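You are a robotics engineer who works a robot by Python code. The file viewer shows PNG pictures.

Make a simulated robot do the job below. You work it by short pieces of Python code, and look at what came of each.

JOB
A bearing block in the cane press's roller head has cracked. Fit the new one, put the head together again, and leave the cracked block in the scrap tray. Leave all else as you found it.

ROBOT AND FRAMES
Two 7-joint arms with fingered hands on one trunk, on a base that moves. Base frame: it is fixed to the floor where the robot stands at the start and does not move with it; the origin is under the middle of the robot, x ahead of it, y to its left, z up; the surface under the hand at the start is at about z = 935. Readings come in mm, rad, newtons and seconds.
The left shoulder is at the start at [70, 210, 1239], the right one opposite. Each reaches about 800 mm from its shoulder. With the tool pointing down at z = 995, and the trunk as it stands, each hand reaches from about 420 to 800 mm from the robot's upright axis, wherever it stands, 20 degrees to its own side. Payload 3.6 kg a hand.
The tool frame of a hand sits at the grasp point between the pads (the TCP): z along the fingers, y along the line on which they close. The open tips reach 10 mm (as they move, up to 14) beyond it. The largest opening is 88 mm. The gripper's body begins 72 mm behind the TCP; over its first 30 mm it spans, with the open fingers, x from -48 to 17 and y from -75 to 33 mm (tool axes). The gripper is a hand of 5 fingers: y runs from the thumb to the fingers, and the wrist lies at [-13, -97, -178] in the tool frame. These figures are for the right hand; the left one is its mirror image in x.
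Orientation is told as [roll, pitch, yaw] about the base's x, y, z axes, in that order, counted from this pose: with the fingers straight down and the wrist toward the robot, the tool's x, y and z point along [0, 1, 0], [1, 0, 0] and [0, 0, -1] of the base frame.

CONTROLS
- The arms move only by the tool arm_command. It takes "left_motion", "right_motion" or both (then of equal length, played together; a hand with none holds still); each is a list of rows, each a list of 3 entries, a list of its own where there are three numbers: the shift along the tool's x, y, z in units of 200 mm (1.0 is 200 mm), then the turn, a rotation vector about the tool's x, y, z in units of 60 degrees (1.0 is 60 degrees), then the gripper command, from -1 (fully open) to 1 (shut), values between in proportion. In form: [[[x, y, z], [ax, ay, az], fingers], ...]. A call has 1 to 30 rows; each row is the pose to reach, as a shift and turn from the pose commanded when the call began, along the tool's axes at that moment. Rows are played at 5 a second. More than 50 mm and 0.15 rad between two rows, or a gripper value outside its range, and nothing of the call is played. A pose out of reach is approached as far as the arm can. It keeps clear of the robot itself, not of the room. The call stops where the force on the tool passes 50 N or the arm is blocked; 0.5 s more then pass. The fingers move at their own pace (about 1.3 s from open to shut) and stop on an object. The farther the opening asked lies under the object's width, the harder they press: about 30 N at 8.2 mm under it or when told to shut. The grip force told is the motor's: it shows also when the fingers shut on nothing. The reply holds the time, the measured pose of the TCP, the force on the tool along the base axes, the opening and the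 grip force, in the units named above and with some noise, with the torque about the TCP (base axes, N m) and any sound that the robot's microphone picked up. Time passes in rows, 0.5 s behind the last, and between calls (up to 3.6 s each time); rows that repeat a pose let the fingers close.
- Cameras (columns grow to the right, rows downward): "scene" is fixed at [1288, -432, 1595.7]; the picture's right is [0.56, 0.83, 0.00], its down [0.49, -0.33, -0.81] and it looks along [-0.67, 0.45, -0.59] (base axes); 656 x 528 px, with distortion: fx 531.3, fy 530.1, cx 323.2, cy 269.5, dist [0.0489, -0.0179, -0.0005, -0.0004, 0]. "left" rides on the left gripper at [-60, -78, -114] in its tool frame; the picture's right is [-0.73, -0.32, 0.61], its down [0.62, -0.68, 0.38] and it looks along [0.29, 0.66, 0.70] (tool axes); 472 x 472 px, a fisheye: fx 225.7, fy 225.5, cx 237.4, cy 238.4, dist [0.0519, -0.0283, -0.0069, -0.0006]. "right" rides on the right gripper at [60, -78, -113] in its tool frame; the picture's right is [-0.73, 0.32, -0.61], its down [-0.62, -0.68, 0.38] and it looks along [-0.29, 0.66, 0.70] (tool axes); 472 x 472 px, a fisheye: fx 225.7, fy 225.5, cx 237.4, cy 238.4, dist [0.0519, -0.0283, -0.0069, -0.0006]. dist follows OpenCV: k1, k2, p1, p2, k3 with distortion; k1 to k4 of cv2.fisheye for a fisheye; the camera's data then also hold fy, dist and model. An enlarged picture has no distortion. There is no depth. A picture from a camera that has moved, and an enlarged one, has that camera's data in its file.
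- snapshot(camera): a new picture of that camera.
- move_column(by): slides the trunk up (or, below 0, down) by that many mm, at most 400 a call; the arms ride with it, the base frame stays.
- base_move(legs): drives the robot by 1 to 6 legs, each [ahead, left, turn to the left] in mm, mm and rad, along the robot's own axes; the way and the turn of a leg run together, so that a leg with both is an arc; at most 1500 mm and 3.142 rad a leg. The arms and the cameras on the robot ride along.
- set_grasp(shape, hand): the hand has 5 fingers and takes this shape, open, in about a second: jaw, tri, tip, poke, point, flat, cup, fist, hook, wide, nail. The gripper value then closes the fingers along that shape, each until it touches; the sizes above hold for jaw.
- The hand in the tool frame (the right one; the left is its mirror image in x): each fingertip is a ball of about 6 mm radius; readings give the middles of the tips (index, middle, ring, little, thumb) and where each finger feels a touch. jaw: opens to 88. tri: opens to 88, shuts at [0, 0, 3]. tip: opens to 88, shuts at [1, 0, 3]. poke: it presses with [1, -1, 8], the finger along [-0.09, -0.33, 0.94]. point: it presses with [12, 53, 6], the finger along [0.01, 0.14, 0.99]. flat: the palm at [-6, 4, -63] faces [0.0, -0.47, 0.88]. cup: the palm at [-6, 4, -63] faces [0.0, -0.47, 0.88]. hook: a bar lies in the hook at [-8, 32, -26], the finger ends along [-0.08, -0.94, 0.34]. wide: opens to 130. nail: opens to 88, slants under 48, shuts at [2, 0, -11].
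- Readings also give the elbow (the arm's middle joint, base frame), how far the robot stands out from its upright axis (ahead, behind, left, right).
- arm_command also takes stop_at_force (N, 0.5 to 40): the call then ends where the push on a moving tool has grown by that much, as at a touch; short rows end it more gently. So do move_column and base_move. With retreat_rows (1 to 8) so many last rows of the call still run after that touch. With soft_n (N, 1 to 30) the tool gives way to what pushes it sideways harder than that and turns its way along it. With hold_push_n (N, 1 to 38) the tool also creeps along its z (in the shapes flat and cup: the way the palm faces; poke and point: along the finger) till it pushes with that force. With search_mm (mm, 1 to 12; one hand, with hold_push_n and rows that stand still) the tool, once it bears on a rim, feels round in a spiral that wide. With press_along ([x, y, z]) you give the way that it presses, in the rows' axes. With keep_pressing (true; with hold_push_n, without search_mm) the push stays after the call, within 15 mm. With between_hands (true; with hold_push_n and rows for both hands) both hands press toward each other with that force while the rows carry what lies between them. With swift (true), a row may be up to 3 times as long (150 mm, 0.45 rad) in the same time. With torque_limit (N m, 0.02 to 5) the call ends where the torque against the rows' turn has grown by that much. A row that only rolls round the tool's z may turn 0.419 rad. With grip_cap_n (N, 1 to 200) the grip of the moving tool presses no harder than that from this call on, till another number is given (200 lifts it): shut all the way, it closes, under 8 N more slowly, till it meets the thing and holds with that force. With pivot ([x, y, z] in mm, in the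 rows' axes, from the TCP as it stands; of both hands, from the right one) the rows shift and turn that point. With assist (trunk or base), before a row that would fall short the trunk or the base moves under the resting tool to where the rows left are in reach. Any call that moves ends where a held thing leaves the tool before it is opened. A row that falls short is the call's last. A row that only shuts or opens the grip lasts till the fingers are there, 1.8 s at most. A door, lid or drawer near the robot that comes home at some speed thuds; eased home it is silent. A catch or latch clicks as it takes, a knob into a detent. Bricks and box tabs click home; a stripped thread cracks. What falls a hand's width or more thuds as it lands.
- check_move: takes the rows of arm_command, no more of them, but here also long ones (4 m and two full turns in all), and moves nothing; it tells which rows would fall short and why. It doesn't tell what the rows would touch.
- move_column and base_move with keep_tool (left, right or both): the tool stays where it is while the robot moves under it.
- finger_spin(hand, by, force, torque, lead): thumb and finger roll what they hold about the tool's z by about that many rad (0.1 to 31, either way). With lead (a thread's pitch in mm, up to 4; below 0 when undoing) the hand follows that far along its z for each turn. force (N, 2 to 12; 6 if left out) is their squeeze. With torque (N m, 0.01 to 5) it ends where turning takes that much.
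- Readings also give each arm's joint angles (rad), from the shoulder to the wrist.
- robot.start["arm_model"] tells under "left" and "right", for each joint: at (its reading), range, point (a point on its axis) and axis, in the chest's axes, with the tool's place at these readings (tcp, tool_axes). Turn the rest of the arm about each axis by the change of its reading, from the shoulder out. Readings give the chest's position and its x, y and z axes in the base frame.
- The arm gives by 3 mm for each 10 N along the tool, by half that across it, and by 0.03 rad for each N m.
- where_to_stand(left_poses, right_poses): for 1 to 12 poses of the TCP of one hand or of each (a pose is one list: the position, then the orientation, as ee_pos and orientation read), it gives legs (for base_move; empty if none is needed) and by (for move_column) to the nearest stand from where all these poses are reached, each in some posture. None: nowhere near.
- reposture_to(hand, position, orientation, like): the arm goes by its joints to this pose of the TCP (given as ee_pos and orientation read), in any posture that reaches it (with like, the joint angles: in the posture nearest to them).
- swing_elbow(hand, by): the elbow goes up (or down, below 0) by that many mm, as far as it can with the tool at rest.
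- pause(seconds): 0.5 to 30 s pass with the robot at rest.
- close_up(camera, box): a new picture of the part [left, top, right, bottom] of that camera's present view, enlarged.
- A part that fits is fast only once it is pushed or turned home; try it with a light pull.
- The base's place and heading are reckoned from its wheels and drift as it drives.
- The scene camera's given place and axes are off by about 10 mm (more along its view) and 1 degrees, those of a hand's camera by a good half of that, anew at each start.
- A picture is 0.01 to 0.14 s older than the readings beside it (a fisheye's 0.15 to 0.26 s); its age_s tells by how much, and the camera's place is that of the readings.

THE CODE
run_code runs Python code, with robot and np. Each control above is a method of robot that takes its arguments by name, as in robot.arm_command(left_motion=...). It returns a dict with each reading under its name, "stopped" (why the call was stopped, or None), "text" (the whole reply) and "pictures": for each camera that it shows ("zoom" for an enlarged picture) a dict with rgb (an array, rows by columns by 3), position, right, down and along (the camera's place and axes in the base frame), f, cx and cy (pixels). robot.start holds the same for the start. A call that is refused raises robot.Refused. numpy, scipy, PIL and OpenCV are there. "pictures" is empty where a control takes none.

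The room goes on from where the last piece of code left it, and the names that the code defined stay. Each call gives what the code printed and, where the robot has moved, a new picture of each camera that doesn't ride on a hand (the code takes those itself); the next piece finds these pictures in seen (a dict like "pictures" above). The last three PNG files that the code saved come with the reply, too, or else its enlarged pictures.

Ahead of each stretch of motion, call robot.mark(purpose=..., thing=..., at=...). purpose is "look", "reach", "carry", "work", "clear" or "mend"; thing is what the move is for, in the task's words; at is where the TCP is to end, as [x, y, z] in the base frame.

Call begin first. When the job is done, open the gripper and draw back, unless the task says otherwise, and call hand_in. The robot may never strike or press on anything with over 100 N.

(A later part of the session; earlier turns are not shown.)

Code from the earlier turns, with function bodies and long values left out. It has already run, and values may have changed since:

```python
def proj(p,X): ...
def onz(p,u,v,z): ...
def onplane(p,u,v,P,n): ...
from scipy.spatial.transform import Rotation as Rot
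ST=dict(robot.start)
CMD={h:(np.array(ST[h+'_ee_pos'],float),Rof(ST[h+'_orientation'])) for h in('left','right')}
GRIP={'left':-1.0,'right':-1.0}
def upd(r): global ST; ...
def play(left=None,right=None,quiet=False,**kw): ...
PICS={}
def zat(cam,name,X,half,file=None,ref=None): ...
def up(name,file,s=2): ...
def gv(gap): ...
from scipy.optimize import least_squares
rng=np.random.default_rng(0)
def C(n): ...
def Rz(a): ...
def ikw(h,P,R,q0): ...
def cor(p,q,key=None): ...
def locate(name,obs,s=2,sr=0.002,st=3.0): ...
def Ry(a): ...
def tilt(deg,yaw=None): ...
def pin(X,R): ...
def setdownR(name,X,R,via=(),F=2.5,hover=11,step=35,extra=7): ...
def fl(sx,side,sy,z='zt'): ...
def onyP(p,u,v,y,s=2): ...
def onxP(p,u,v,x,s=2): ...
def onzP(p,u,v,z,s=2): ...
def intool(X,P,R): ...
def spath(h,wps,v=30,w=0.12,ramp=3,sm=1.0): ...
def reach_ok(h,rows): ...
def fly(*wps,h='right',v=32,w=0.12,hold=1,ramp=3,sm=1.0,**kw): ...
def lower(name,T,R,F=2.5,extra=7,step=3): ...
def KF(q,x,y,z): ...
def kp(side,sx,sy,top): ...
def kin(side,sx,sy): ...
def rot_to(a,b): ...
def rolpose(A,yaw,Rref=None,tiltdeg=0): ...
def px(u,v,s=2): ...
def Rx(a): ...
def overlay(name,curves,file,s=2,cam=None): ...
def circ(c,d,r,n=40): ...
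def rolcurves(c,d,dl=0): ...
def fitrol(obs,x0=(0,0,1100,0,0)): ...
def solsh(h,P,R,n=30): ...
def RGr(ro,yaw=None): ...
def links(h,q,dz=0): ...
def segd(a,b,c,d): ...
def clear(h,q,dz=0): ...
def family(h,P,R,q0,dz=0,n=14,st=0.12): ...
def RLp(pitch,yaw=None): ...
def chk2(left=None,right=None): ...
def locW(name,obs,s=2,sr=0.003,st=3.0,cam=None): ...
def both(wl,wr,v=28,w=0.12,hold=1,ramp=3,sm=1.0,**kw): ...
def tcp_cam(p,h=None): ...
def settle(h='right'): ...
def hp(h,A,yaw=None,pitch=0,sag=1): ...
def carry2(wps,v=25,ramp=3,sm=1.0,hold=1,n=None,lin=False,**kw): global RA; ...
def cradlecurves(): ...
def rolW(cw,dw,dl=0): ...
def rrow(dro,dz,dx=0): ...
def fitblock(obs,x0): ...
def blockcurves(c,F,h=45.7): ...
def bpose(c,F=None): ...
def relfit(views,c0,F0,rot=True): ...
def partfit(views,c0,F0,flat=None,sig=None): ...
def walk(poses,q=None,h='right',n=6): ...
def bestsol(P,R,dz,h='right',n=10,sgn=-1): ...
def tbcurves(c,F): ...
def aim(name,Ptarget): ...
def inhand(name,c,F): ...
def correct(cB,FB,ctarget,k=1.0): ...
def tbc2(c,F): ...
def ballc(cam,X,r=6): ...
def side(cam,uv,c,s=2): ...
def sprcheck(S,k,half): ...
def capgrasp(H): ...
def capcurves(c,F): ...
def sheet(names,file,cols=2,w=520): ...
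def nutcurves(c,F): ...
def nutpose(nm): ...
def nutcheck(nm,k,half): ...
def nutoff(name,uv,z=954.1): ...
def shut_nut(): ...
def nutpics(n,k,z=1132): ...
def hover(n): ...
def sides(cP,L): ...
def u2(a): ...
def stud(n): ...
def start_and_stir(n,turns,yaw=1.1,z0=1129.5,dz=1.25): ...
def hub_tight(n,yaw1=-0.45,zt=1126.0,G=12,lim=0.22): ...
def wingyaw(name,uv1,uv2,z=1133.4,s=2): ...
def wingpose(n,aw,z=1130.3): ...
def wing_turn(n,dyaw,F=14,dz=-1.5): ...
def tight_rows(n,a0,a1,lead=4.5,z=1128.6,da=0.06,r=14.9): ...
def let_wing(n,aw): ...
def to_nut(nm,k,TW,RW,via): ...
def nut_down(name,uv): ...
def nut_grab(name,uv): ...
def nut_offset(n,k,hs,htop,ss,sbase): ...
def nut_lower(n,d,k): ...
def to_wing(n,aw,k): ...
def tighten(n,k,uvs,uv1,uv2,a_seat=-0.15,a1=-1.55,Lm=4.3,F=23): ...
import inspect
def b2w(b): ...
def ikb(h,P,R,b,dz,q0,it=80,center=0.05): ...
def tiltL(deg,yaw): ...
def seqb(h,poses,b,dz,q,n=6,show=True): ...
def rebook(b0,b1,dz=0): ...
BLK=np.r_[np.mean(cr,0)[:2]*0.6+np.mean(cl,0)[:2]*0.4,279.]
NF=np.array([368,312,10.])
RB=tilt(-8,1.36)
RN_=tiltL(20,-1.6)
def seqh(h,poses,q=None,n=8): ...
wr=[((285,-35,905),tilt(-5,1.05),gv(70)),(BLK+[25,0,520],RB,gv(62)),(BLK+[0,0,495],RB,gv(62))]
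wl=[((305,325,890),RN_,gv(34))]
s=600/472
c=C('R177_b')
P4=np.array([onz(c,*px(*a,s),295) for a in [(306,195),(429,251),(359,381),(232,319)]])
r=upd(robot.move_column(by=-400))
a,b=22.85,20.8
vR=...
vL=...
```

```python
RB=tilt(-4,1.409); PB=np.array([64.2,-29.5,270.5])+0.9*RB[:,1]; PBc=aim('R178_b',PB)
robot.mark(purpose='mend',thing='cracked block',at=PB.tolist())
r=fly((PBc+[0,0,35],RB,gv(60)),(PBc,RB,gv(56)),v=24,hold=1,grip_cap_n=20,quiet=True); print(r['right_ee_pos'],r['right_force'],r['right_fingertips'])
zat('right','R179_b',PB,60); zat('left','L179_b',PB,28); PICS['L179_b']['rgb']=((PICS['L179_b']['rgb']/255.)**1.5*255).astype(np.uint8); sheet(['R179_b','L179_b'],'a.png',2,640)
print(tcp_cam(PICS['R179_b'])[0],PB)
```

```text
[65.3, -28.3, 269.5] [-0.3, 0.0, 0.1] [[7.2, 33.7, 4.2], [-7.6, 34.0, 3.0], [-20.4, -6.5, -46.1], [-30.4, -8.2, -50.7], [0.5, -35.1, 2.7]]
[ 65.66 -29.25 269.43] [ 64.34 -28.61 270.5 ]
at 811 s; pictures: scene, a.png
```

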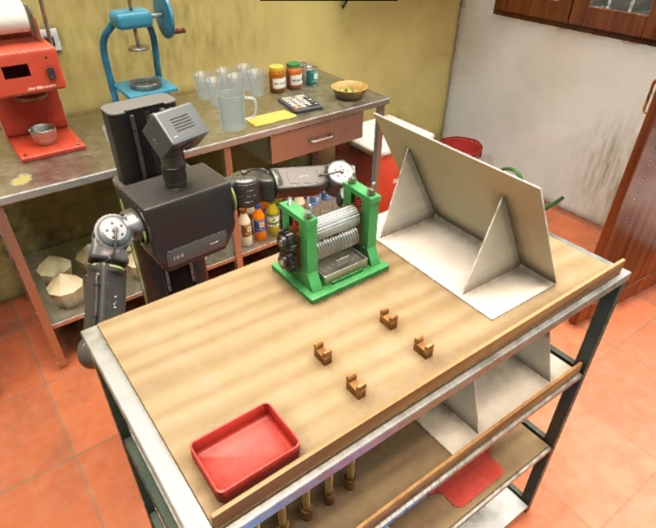

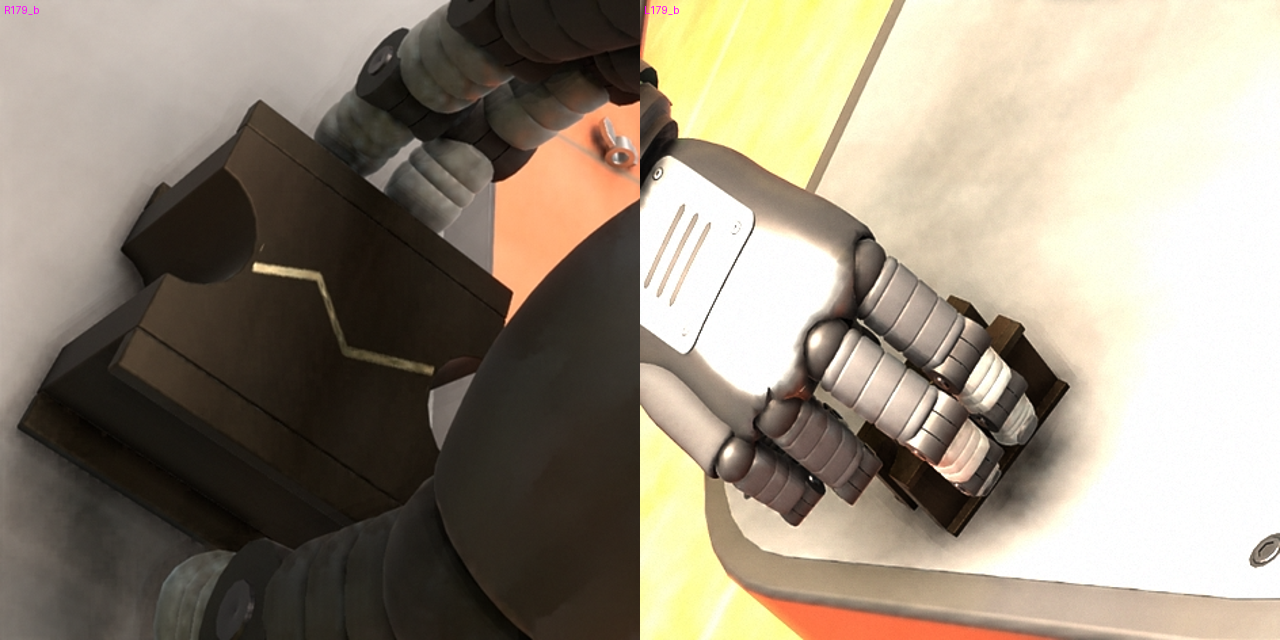

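```python
P0,R0c=CMD['right']; Pn=P0+[-0.8,0.3,0.8]
r=play(right=[(Pn,R0c,gv(46)),(Pn,R0c,1),(Pn,R0c,1)],grip_cap_n=20,quiet=True); print(r['stopped'],r['right_finger_gap'],r['right_gripper_force'],r['right_force'],r['right_fingertips'],r.get('right_touch'))
if 26<r['right_finger_gap']<42:
    r=play(right=[(Pn+[0,0,z],R0c,1) for z in(3,9,18,28,36,40)],quiet=True); print(r['stopped'],r['right_finger_gap'],r['right_gripper_force'],r['right_force'],r['right_ft_torque'],r['right_fingertips'],r.get('right_touch'))
zat('right','R180_b',CMD['right'][0],60); zat('left','L180_b',CMD['right'][0],28); PICS['L180_b']['rgb']=((PICS['L180_b']['rgb']/255.)**1.5*255).astype(np.uint8); sheet(['R180_b','L180_b'],'a.png',2,640)
```

```text
None 26.9 19.9 [0.6, 0.2, -0.4] [[6.5, 18.5, 2.9], [-7.8, 18.2, 3.5], [-21.0, -4.5, -53.8], [-30.5, -4.9, -58.8], [1.3, -20.6, 2.4]] [[7.2, 19.8, -4.3], [-7.1, 13.9, 1.4], None, None, [0.3, -20.5, -5.5]]
None 26.9 20.3 [0.0, -0.4, -4.3] [0.03, -0.03, 0.02] [[6.5, 18.5, 2.9], [-7.8, 18.2, 3.5], [-21.3, -4.9, -55.4], [-30.8, -3.6, -58.8], [1.3, -20.6, 2.4]] [[6.8, 18.8, -4.5], [-8.2, 14.2, 1.9], None, None, [0.3, -19.8, -3.9]]
at 816 s; pictures: scene, a.png
```

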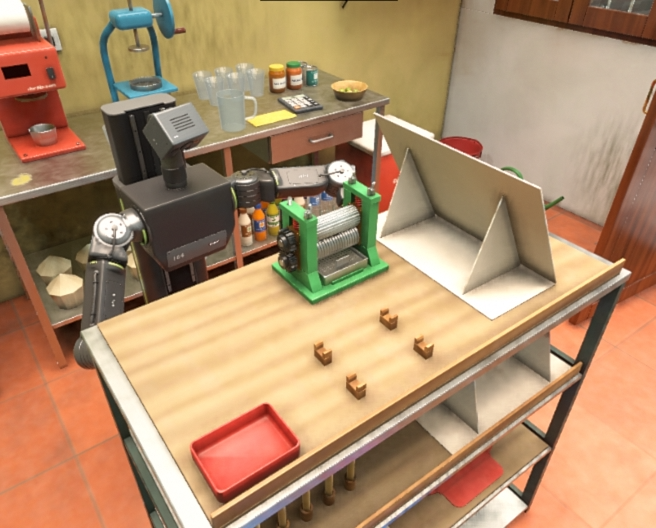

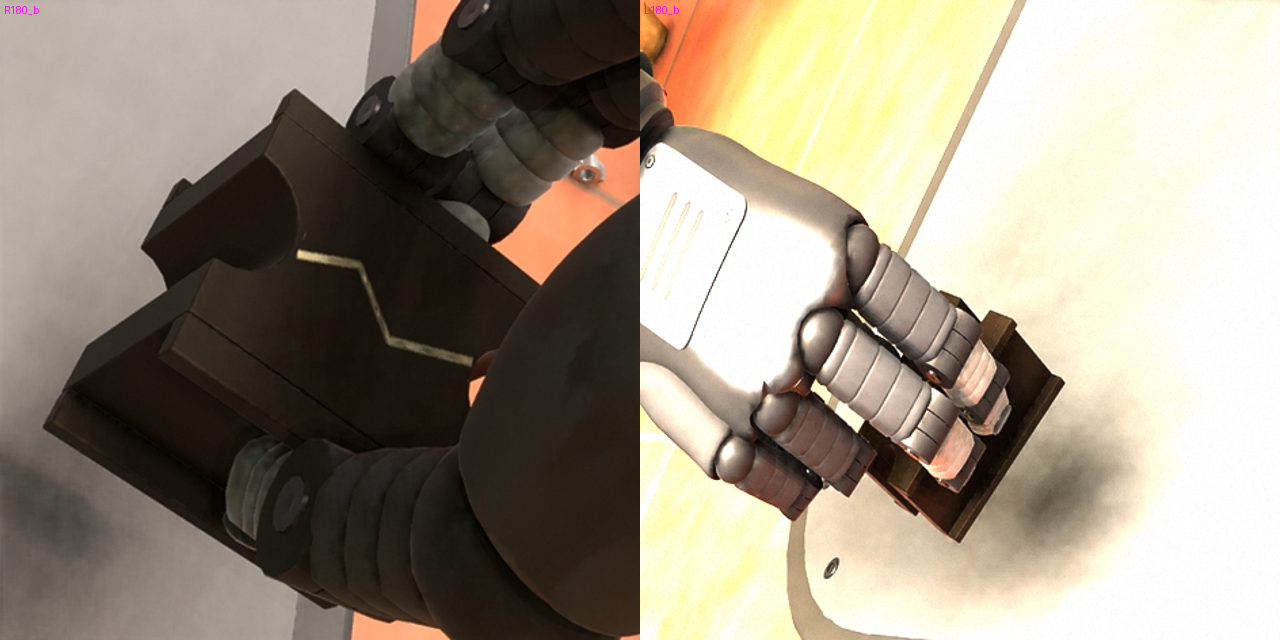

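```python
RV=tilt(0,0.9); PV=np.array([295,65,470.])
seqh('right',[('v',PV,RV)])
robot.mark(purpose='mend',thing='cracked block',at=PV.tolist())
r=fly((CMD['right'][0]+[40,15,55],RB),(PV,RV),v=30,quiet=True); print(r['right_ee_pos'],r['right_finger_gap'],r['right_force'],r['right_elbow'],r['right_joint angles'],r['chest position'],r['trunk travel left (down, up)'])
assert r['right_force'][2]<-2.5
robot.mark(purpose='mend',thing='fallen wing nut',at=[305,325,150])
r=upd(robot.move_column(by=-340)); print(r['stopped'],r['chest position'],r['right_ee_pos'],r['left_ee_pos'],r['right_force'],r['left_force'],r['trunk travel left (down, up)'])
for h in CMD: CMD[h]=(CMD[h][0]-[0,0,340],CMD[h][1]); settle(h)
def gam(nm,g): PICS[nm]['rgb']=((PICS[nm]['rgb']/255.)**g*255).astype(np.uint8)
zat('right','R181_n',NF,22); zat('left','L181_n',NF,26); gam('L181_n',1.5); up('R181_n','a.png'); up('L181_n','b.png')
```

```text
now [ 0.34  0.75 -1.64  2.02  0.19 -0.63  0.31] 0.0 0.49 [  77. -397.  601.] [  73. -128.  488.]
  v [ 0.78  0.46 -1.34  1.97  0.5  -1.15  0.64] 0.0 0.26 [ 196. -307.  632.] [245. -19. 648.]
[298.6, 66.0, 470.0] 26.8 [0.0, 0.2, -4.0] [272.8, -284.6, 762.6] [1.372, 0.407, -1.979, 1.976, 0.538, -0.873, 1.215] [-106.5, -13.8, 829.2] [-368.0, 572.0]
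None [-109.3, -14.2, 489.9] [297.3, 65.1, 129.7] [303.1, 325.0, 151.0] [-0.6, -0.1, -4.0] [0.1, -0.3, 0.7] [-28.0, 912.0]
at 824 s; pictures: scene, a.png, b.png
```

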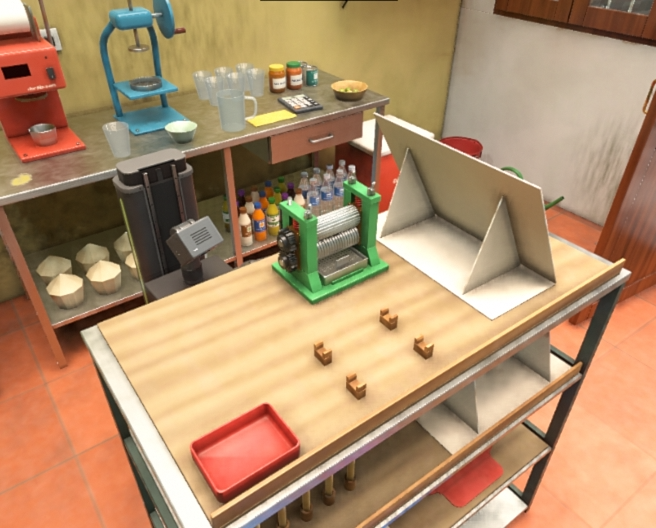

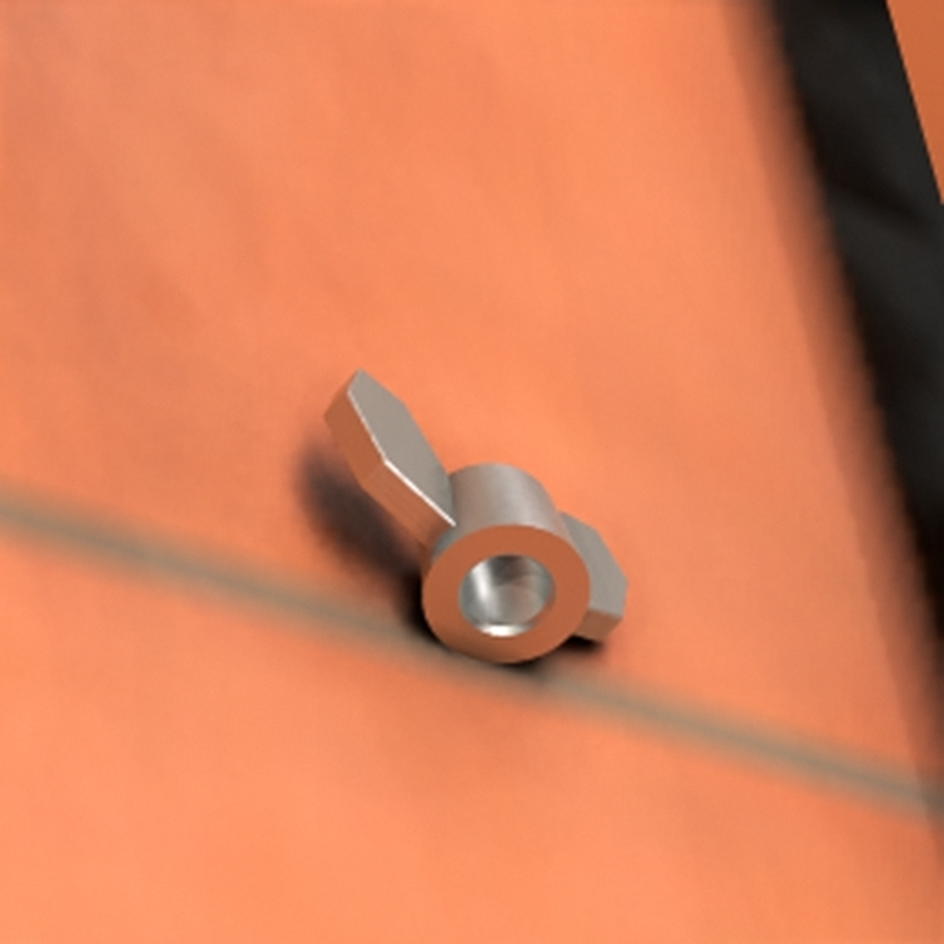

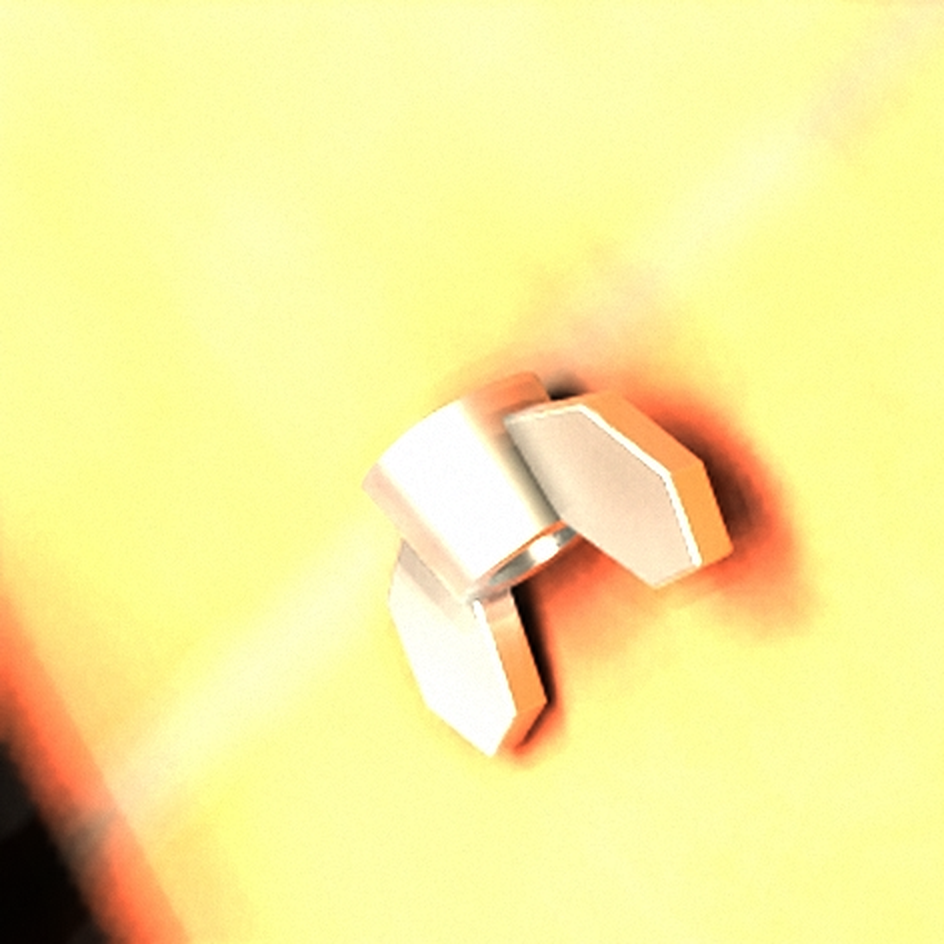

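```python
WV={2:(13.2,4),3:(18.6,13),4:(16,19.3),5:(11,19.3)}
oL=[(-1,2,-1,(581,406)),(-1,3,-1,(671,475)),(-1,4,-1,(697,567)),(-1,5,-1,(655,589)),(-1,2,1,(617,391)),(-1,3,1,(704,461)),(-1,4,1,(733,550)),(1,2,-1,(388,598)),(1,3,-1,(425,704)),(1,4,-1,(490,757)),(1,5,-1,(516,714)),(1,5,1,(547,699))]
oR=[(-1,2,-1,(386,460)),(-1,3,-1,(349,389)),(-1,4,-1,(359,371)),(-1,3,1,(324,419)),(-1,2,1,(362,487)),(1,2,-1,(620,616)),(1,3,-1,(628,585)),(1,2,1,(598,642))]
def pts(o,WV=WV,t=1.6): return [((s*WV[v][0],y*t,WV[v][1]),uv) for s,v,y,uv in o]
F0=np.array([[1,0,0],[0,0,-1],[0,1,0.]]).T
cN,FN=partfit([(C('L181_n'),2,pts(oL)),(C('R181_n'),2,pts(oR)+[((0,0,0),(506,594))])],np.array([368,305,8.]),F0,sig=[0.3,3])
overlay('L181_n',nutcurves(cN,FN),'a.png'); overlay('R181_n',nutcurves(cN,FN),'b.png')
print(cN+FN@[0,0,11.1],cN+FN@[18.6,0,13],cN+FN@[-18.6,0,13])
print(tcp_cam(PICS['L181_n'],'left')[0],CMD['left'][0],ST['left_fingertips'],ST['left_finger_gap'])
```

```text
c [375.8 306.1  -0.6] yaw -0.056 F [[0.98, -0.2, 0.04], [-0.05, -0.09, 0.99], [-0.19, -0.98, -0.1]] rms 5.4 shifts [array([-0.1, -0. ,  0.1]), array([  8.4,   4.6, -14.9])]
[376.22 317.18  -1.71] [394.51 318.05  -5.5 ] [358.08 320.09   1.72]
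[303.87 324.97 152.32] [304.05 325.14 151.58] [[-0.2, 22.3, 4.3], [8.6, -3.1, -39.1], [21.5, -5.4, -46.1], [30.9, -6.9, -52.3], [-0.6, -23.5, 3.6]] 33.2
at 824 s; pictures: a.png, b.png
```

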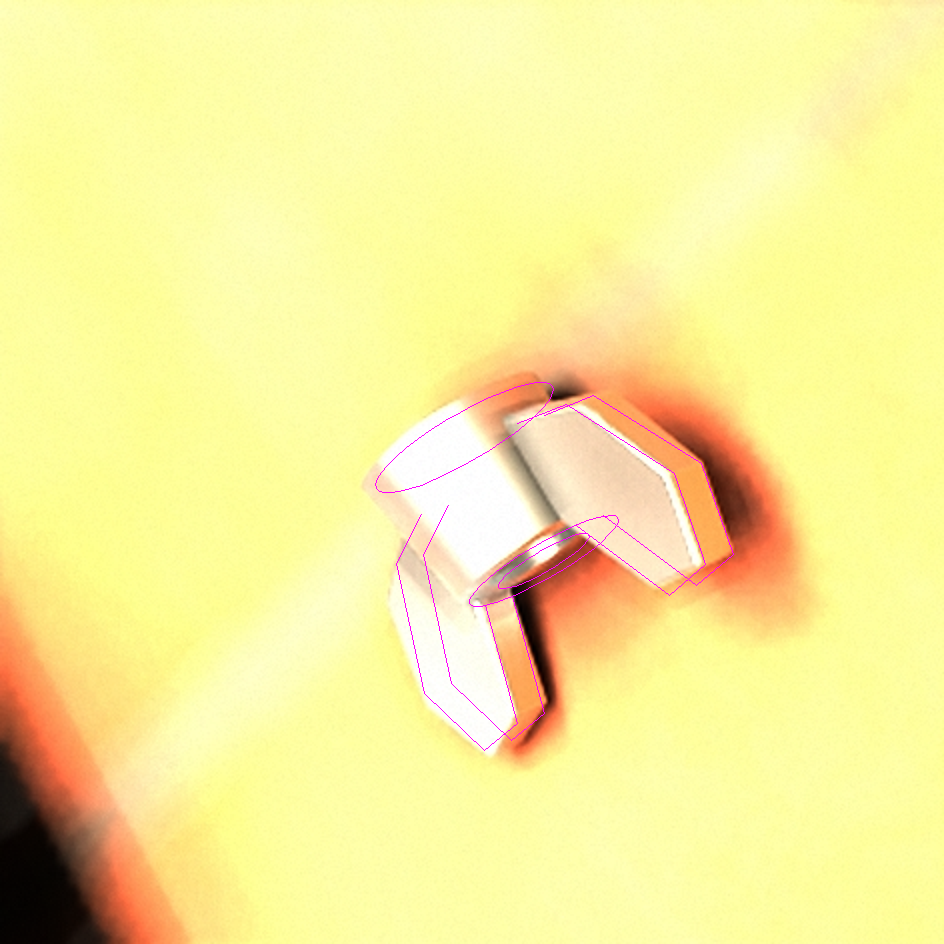

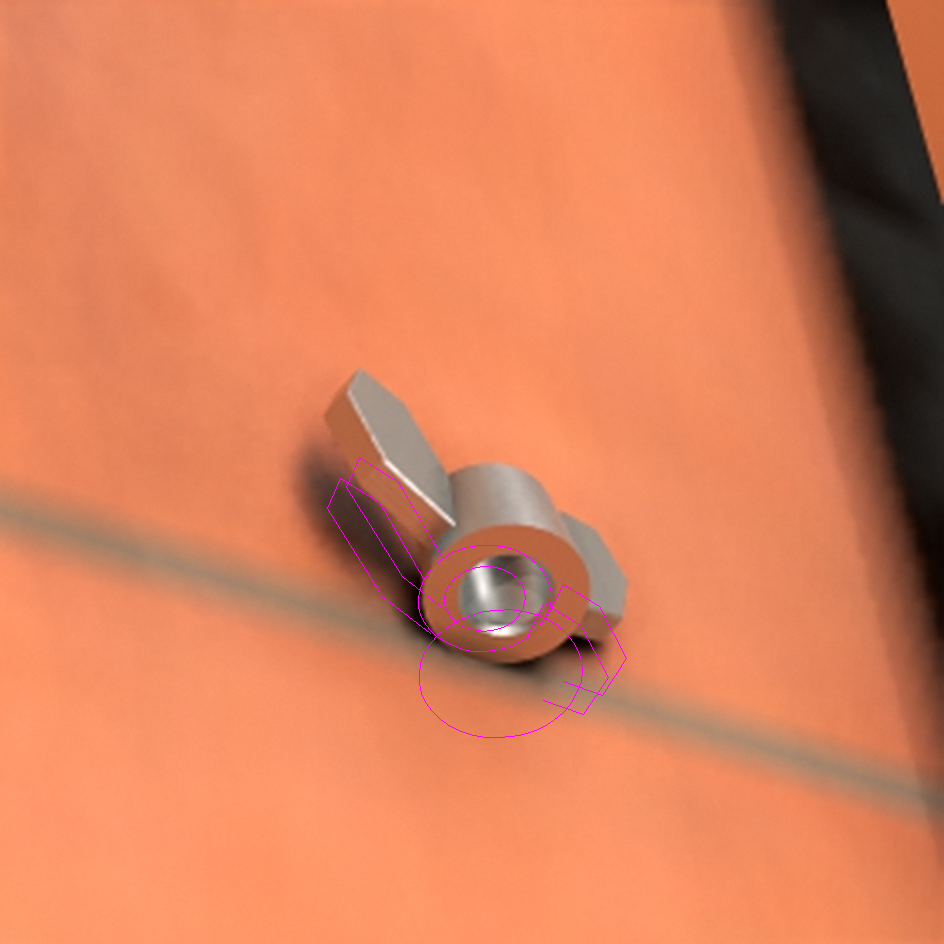

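```python
cLn,cRn=C('L181_n'),C('R181_n')
def sh(p,d): o=dict(p); o['position']=p['position']+d; return o
rimR=[(423,594),(590,591),(506,525),(508,663),(447,545),(566,643),(565,543),(447,642)]
def f(x):
    c=x[:3]; F=Rot.from_rotvec(x[3:6]).as_matrix()@F0; Wv={v:x[6+2*i:8+2*i] for i,v in enumerate((2,3,4,5))}; t=x[14]
    o=[]
    for cam,d,ob in((cLn,x[15:18],oL),(cRn,x[18:21],oR)):
        cam=sh(cam,d); o+=[(proj(cam,c+F@np.array(X))-px(*uv)) for X,uv in pts(ob,Wv,t)]
    cam=sh(cRn,x[18:21]); e=[np.linalg.norm(onplane(cam,*px(*uv),c,F[:,2])-c)-8.4 for uv in rimR]
    return np.r_[np.concatenate(o),np.array(e)*5,(c[2]-8.3)/0.7,x[15:21]/1.5,(Wv[3][0]-18.6)/0.5,(Wv[4][1]-19.3)/0.5]
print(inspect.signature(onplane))
so=least_squares(f,np.r_[370,305,8.3,0,0,0,13.2,4,18.6,13,16,19.3,11,19.3,1.6,np.zeros(6)]); x=so.x
cN=x[:3]; FN=Rot.from_rotvec(x[3:6]).as_matrix()@F0; print(x.round(2),FN.round(2),np.sqrt(np.mean(so.fun**2)))
WV={v:tuple(x[6+2*i:8+2*i]) for i,v in enumerate((2,3,4,5))}; WT=x[14]
def nutcurves2(c,F):
    P=lambda x,y,z: c+F@[x,y,z]; w=[(8,2.2)]+[WV[v] for v in(2,3,4,5)]+[(6.5,11.1)]
    o=[circ(P(0,0,0),F[:,2],8.4),circ(P(0,0,0),F[:,2],4.8),circ(P(0,0,11.1),F[:,2],6.9),circ(P(0,0,11.1),F[:,2],4.8)]
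    for sgn in(1,-1):
        for y in(-WT,WT): o.append([P(sgn*x,y,z) for x,z in w])
    return o
overlay('L181_n',nutcurves2(cN,FN),'a.png',cam=sh(cLn,x[15:18])); overlay('R181_n',nutcurves2(cN,FN),'b.png',cam=sh(cRn,x[18:21]))
print(cN+FN@[0,0,11.1],cN+FN@[18.6,0,13],cN+FN@[-18.6,0,13]); dL=x[15:18].copy(); dR=x[18:21].copy()
```

```text
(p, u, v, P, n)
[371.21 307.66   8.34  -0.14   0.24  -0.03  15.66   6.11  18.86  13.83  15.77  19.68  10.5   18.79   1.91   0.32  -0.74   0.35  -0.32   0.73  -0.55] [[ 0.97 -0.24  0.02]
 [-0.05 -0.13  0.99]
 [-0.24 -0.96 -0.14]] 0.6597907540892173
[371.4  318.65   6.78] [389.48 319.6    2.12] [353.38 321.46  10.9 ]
at 824 s; pictures: a.png, b.png
```

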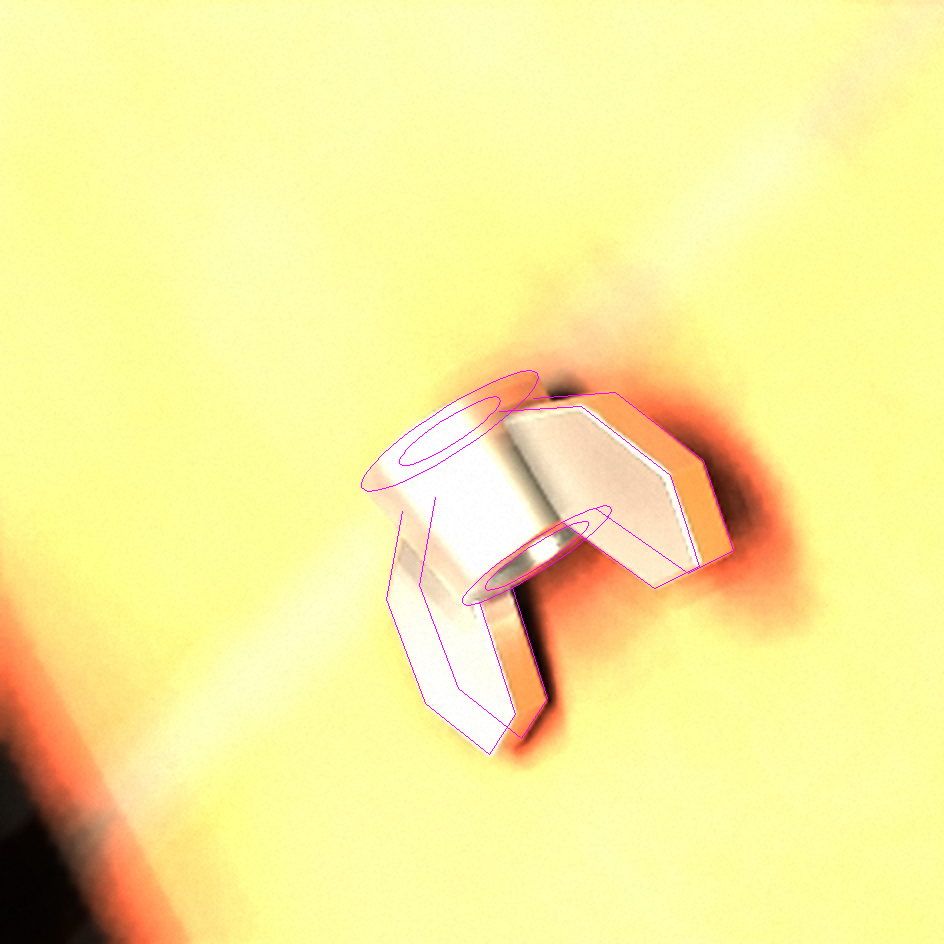

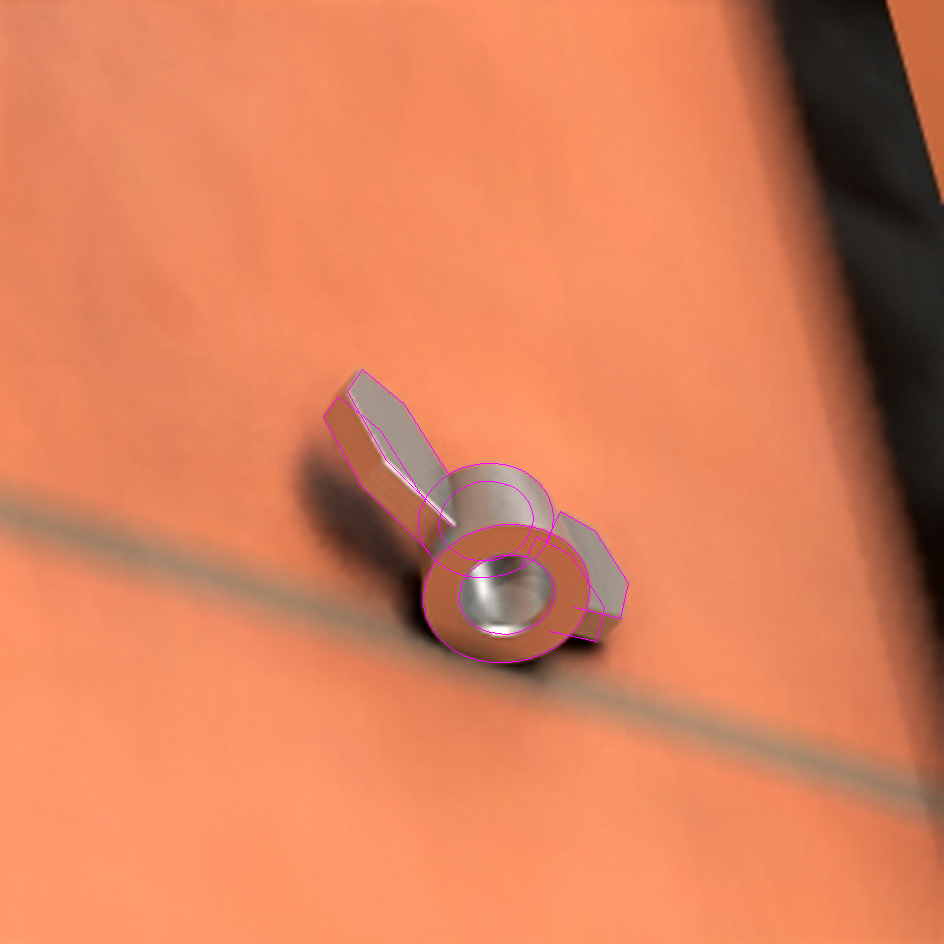

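```python
def Rup(th,pitch=0):  # left hand thumb-up, fingers pointing along heading th
    z=u2(th); y=np.array([0,0,-1.]); R=np.c_[np.cross(y,z),y,z]; return R@Rot.from_rotvec([pitch,0,0]).as_matrix()
BT=(115,-40,0.1); dzT=740
ROLL=np.radians(32)
qLn=np.array(ST['left_joint angles']); print(qLn)
def handover(N,th,pitch,phi,flip=False):
    RL=Rup(th,pitch); a=-RL[:,1]; w=np.cos(ROLL)*RL[:,0]+np.sin(ROLL)*RL[:,2]; n=-np.sin(ROLL)*RL[:,0]+np.cos(ROLL)*RL[:,2]
    zR=-(np.cos(phi)*a+np.sin(phi)*w); yR=-n if flip else n; RR=np.c_[np.cross(yR,zR),yR,zR]
    return RL,np.array(N)+14*w+7*a+3*(-zR),RR
for N in [(560,-170,1030),(620,-170,1030)]:
  for th in(-0.2,-0.6,-1.0):
    for pitch in(0,0.4,-0.4):
        RL,PR,RR=handover(N,th,pitch,np.radians(20))
        sols=[]
        for i in range(12):
            q,e,mg,L=ikb('left',N,RL,BT,dzT,np.array([1.2,0.4,-1.6,1.4,0,0,0])+rng.normal(0,1,7)*[.4,.3,.5,.3,1.6,.8,1.8])
            if e<1 and not any(abs(q-s_[0]).max()<0.6 for s_ in sols): sols.append((q,mg,L))
        sols.sort(key=lambda t:-t[1])
        q,e,mg,L=ikb('right',PR,RR,BT,dzT,np.array([1.4,0.5,-1.6,1.6,1.2,-1.0,0.6]))
        print(N,th,pitch,'zL',RL[:,2].round(2),'| R',round(e,1),round(mg,2),'| L',[(s_[0].round(1).tolist(),round(s_[1],2)) for s_ in sols[:2]])
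```

```text
[ 1.58  1.3  -2.12  1.78  2.29 -0.65 -1.88]
(560, -170, 1030) -0.2 0 zL [ 0.98 -0.2   0.  ] | R 0.0 0.23 | L [([1.9, -0.3, -2.1, 1.9, 0.8, -1.3, -1.0], np.float64(0.08)), ([1.9, -0.3, -2.1, 1.9, -2.4, 1.3, 2.2], np.float64(0.07))]
(560, -170, 1030) -0.2 0.4 zL [ 0.9  -0.18  0.39] | R 0.0 0.01 | L [([0.2, -0.2, -1.2, 1.8, -0.9, -1.2, -2.2], np.float64(0.23)), ([0.1, -0.2, -1.1, 1.8, 2.2, 1.0, 0.8], np.float64(0.15))]
(560, -170, 1030) -0.2 -0.4 zL [ 0.9  -0.18 -0.39] | R 0.0 0.38 | L [([1.9, -0.2, -1.9, 1.7, 1.3, -1.2, -1.4], np.float64(0.18)), ([1.9, -0.2, -1.9, 1.7, -1.9, 1.1, 1.8], np.float64(0.17))]
(560, -170, 1030) -0.6 0 zL [ 0.83 -0.56  0.  ] | R 0.0 0.07 | L [([1.5, 0.1, -1.8, 2.0, 0.4, -1.2, -1.6], np.float64(0.2)), ([1.6, 0.0, -1.9, 2.0, -2.7, 1.2, 1.7], np.float64(0.16))]
(560, -170, 1030) -0.6 0.4 zL [ 0.76 -0.52  0.39] | R 71.5 0.0 | L [([0.8, 0.2, -1.5, 2.0, -0.4, -1.1, -1.9], np.float64(0.33)), ([0.5, 0.1, -1.3, 2.0, 2.8, 1.0, 0.9], np.float64(0.1))]
(560, -170, 1030) -0.6 -0.4 zL [ 0.76 -0.52 -0.39] | R 0.0 0.3 | L [([1.8, -0.0, -1.9, 1.8, 1.1, -1.1, -1.8], np.float64(0.36)), ([1.8, -0.0, -1.9, 1.8, -2.0, 1.0, 1.4], np.float64(0.36))]
(560, -170, 1030) -1.0 0 zL [ 0.54 -0.84  0.  ] | R 7.6 0.0 | L [([1.5, 0.2, -1.9, 2.0, 0.5, -0.7, -1.9], np.float64(0.51)), ([1.1, 0.3, -1.5, 2.0, -2.5, 0.9, 0.7], np.float64(0.31))]
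(560, -170, 1030) -1.0 0.4 zL [ 0.5  -0.78  0.39] | R 46.9 0.0 | L [([1.1, 0.4, -1.7, 2.0, -0.2, -0.6, -1.8], np.float64(0.54)), ([0.2, 0.1, -0.8, 2.0, -2.6, 0.8, -0.2], np.float64(0.22))]
(560, -170, 1030) -1.0 -0.4 zL [ 0.5  -0.78 -0.39] | R 0.0 0.12 | L [([1.7, 0.1, -1.8, 1.8, -1.9, 0.9, 0.8], np.float64(0.47)), ([2.4, -0.4, -2.5, 1.8, -0.2, 0.0, -0.2], np.float64(0.03))]
(620, -170, 1030) -0.2 0 zL [ 0.98 -0.2   0.  ] | R 0.0 0.47 | L [([1.8, -0.2, -2.1, 1.7, -2.4, 1.2, 2.0], np.float64(0.16)), ([1.6, -0.2, -2.0, 1.7, 0.6, -1.3, -1.3], np.float64(0.09))]
(620, -170, 1030) -0.2 0.4 zL [ 0.9  -0.18  0.39] | R 0.0 0.23 | L [([0.5, -0.1, -1.3, 1.7, -0.7, -1.2, -2.0], np.float64(0.18))]
(620, -170, 1030) -0.2 -0.4 zL [ 0.9  -0.18 -0.39] | R 0.0 0.34 | L [([1.8, -0.2, -1.9, 1.5, 1.3, -1.1, -1.6], np.float64(0.2)), ([1.8, -0.2, -1.9, 1.5, -1.9, 1.1, 1.6], np.float64(0.19))]
(620, -170, 1030) -0.6 0 zL [ 0.83 -0.56  0.  ] | R 0.0 0.3 | L [([1.5, 0.1, -1.9, 1.8, 0.5, -1.0, -1.6], np.float64(0.4)), ([1.5, 0.1, -1.8, 1.8, -2.7, 1.1, 1.4], np.float64(0.18))]
(620, -170, 1030) -0.6 0.4 zL [ 0.76 -0.52  0.39] | R 0.0 0.11 | L [([1.0, 0.2, -1.6, 1.8, -0.3, -1.0, -1.8], np.float64(0.44)), ([0.8, 0.2, -1.4, 1.8, 2.9, 0.9, 1.1], np.float64(0.0))]
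(620, -170, 1030) -0.6 -0.4 zL [ 0.76 -0.52 -0.39] | R 0.0 0.42 | L [([1.7, -0.0, -1.8, 1.6, 1.2, -1.0, -2.0], np.float64(0.38)), ([1.7, -0.0, -1.9, 1.6, -1.9, 1.0, 1.1], np.float64(0.37))]
(620, -170, 1030) -1.0 0 zL [ 0.54 -0.84  0.  ] | R 0.0 0.09 | L [([1.7, 0.2, -2.0, 1.8, 0.6, -0.4, -1.8], np.float64(0.52)), ([1.3, 0.3, -1.6, 1.8, -2.4, 0.8, 0.6], np.float64(0.48))]
(620, -170, 1030) -1.0 0.4 zL [ 0.5  -0.78  0.39] | R 6.2 0.0 | L [([1.2, 0.3, -1.8, 1.8, -0.3, -0.4, -1.6], np.float64(0.71)), ([0.5, 0.1, -0.9, 1.8, -2.5, 0.6, -0.2], np.float64(0.36))]
(620, -170, 1030) -1.0 -0.4 zL [ 0.5  -0.78 -0.39] | R 0.0 0.34 | L [([1.6, 0.1, -1.8, 1.6, -1.8, 0.9, 0.5], np.float64(0.5)), ([1.7, 0.1, -1.8, 1.6, 1.4, -0.9, -2.6], np.float64(0.39))]
at 824 s; pictures: none, as the robot has not moved
```

```python
RG=tiltL(18,-1.591)@Rot.from_rotvec([-0.03,0,0]).as_matrix(); print(RG.round(3))
MID=np.array([371.3,313.2,8.3])-dL
TG=MID-RG@np.array([-0.5,-0.5,3.5]); 
def aimL(name,Pt): return CMD['left'][0]+(Pt-tcp_cam(PICS[name],'left')[0])
TH=aimL('L181_n',TG+[0,0,15]); print(TG,TH)
seqh('left',[('h',TH,RG),('g',TH-[0,0,15],RG)])
robot.mark(purpose='mend',thing='fallen wing nut',at=TG.tolist())
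r=fly((TH+[-12,0,40],RG,gv(31)),(TH,RG,gv(30)),h='left',v=24,hold=1,quiet=True); print(r['left_ee_pos'],r['left_orientation'],r['left_force'],r['left_fingertips'],r['left_finger_gap'],r['left_elbow'],r['chest position'],r['right_ee_pos'])
zat('right','R182_n',MID+[0,0,8],22); zat('left','L182_n',MID+[0,0,8],52); gam('L182_n',1.5); up('R182_n','a.png'); up('L182_n','b.png'); print(tcp_cam(PICS['L182_n'],'left')[0])
```

```text
[[ 0.95 -0.03  0.31]
 [-0.02 -1.   -0.04]
 [ 0.31  0.03 -0.95]]
[370.37 313.55  11.44] [370.55 313.73  25.7 ]
  now [ 0.84  1.31 -1.24  1.77  2.02 -0.82 -1.73] 0.0 0.59 [ -6. 497. 426.] [258. 423. 323.]
  h [ 0.61  0.81 -0.93  1.13  1.86 -1.   -1.97] 0.0 0.41 [ 62. 420. 313.] [330. 417. 196.]
  g [ 0.57  0.75 -0.84  1.07  1.8  -1.03 -2.01] 0.0 0.38 [ 63. 408. 299.] [330. 417. 181.]
[369.4, 314.4, 23.4] [0.313, -0.026, -1.6] [-0.5, -0.1, 1.0] [[0.7, 21.9, 3.7], [8.6, -3.1, -39.1], [21.5, -5.4, -46.1], [30.9, -6.9, -52.3], [-0.1, -21.9, 3.2]] 30.6 [102.9, 438.2, 379.3] [-107.9, -14.8, 490.1] [298.1, 64.8, 128.7]
[370.61 315.02  23.17]
at 827 s; pictures: scene, a.png, b.png
```

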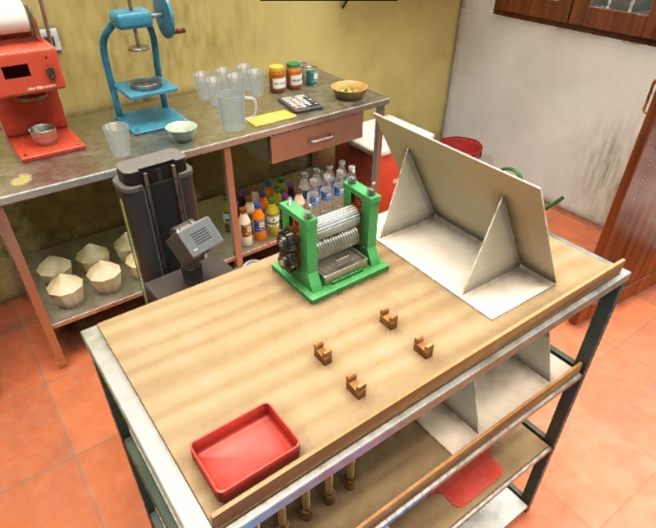

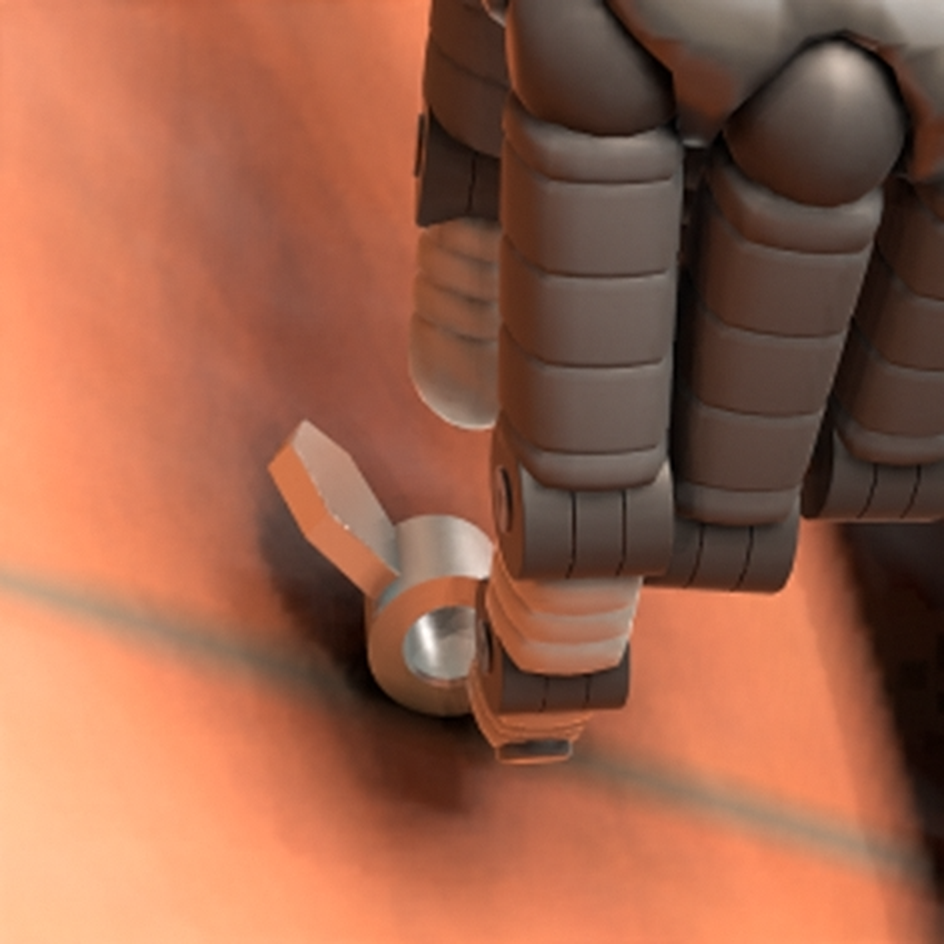

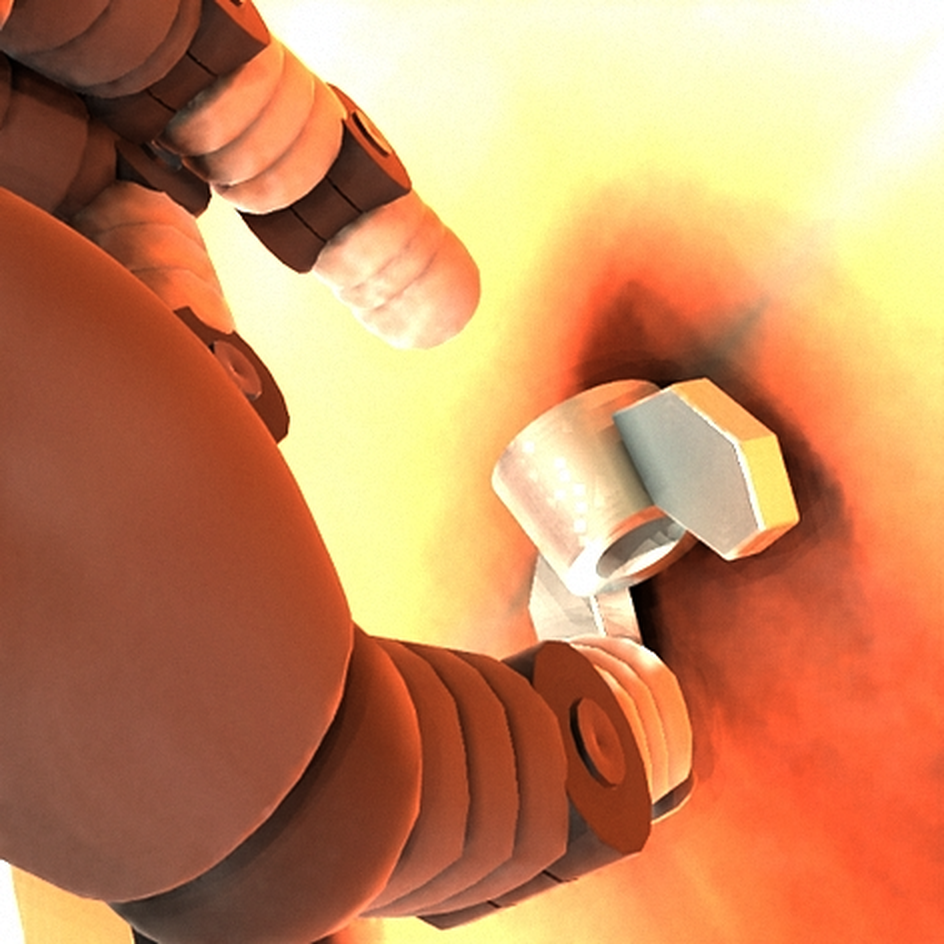

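```python
def camshift(name,obs,c,F,s0=3.0):
    cam=C(name)
    def f(d): return np.r_[np.concatenate([proj(sh(cam,d),c+F@np.array(X,float))-px(*uv) for X,uv in obs]),d/s0]
    so=least_squares(f,np.zeros(3)); print(name,'shift',so.x.round(2),'rms',np.sqrt(np.mean(so.fun[:-3]**2)).round(2)); return sh(cam,so.x),so.x
oL2=[(-1,2,-1,(674,389)),(-1,3,-1,(742,444)),(-1,4,-1,(763,531)),(-1,5,-1,(728,560)),(-1,2,1,(708,378)),(-1,3,1,(777,435)),(-1,4,1,(800,519)),(1,2,-1,(528,603))]
oR2=[(-1,4,-1,(305,419)),(-1,3,-1,(293,445)),(-1,2,-1,(329,514)),(-1,3,1,(269,468)),(-1,2,1,(305,540))]
kL,d1=camshift('L182_n',pts(oL2,WV,WT)+[((0,0,11.1),(641,551))],cN,FN); kR,d2=camshift('R182_n',pts(oR2,WV,WT)+[((0,0,0),(450,645))],cN,FN,1.5)
Pc,Rc=tcp_cam(PICS['L182_n'],'left'); ft=np.array(ST['left_fingertips']); Bi=Pc+d1+Rc@ft[0]; Bt=Pc+d1+Rc@ft[4]; print(Bi,Bt,(Bi+Bt)/2)
def ballcurve(cam,X,r=6): return circ(X,(X-cam['position'])/np.linalg.norm(X-cam['position']),r)
overlay('L182_n',nutcurves2(cN,FN)+[ballcurve(kL,Bi),ballcurve(kL,Bt)],'a.png',cam=kL); overlay('R182_n',nutcurves2(cN,FN)+[ballcurve(kR,Bi),ballcurve(kR,Bt)],'b.png',cam=kR)
```

```text
L182_n shift [-1.35 -1.53  1.63] rms 0.77
R182_n shift [-0.71  0.39  0.92] rms 0.88
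[370.45 291.46  22.08] [370.75 335.26  21.16] [370.6  313.36  21.62]
at 827 s; pictures: a.png, b.png
```

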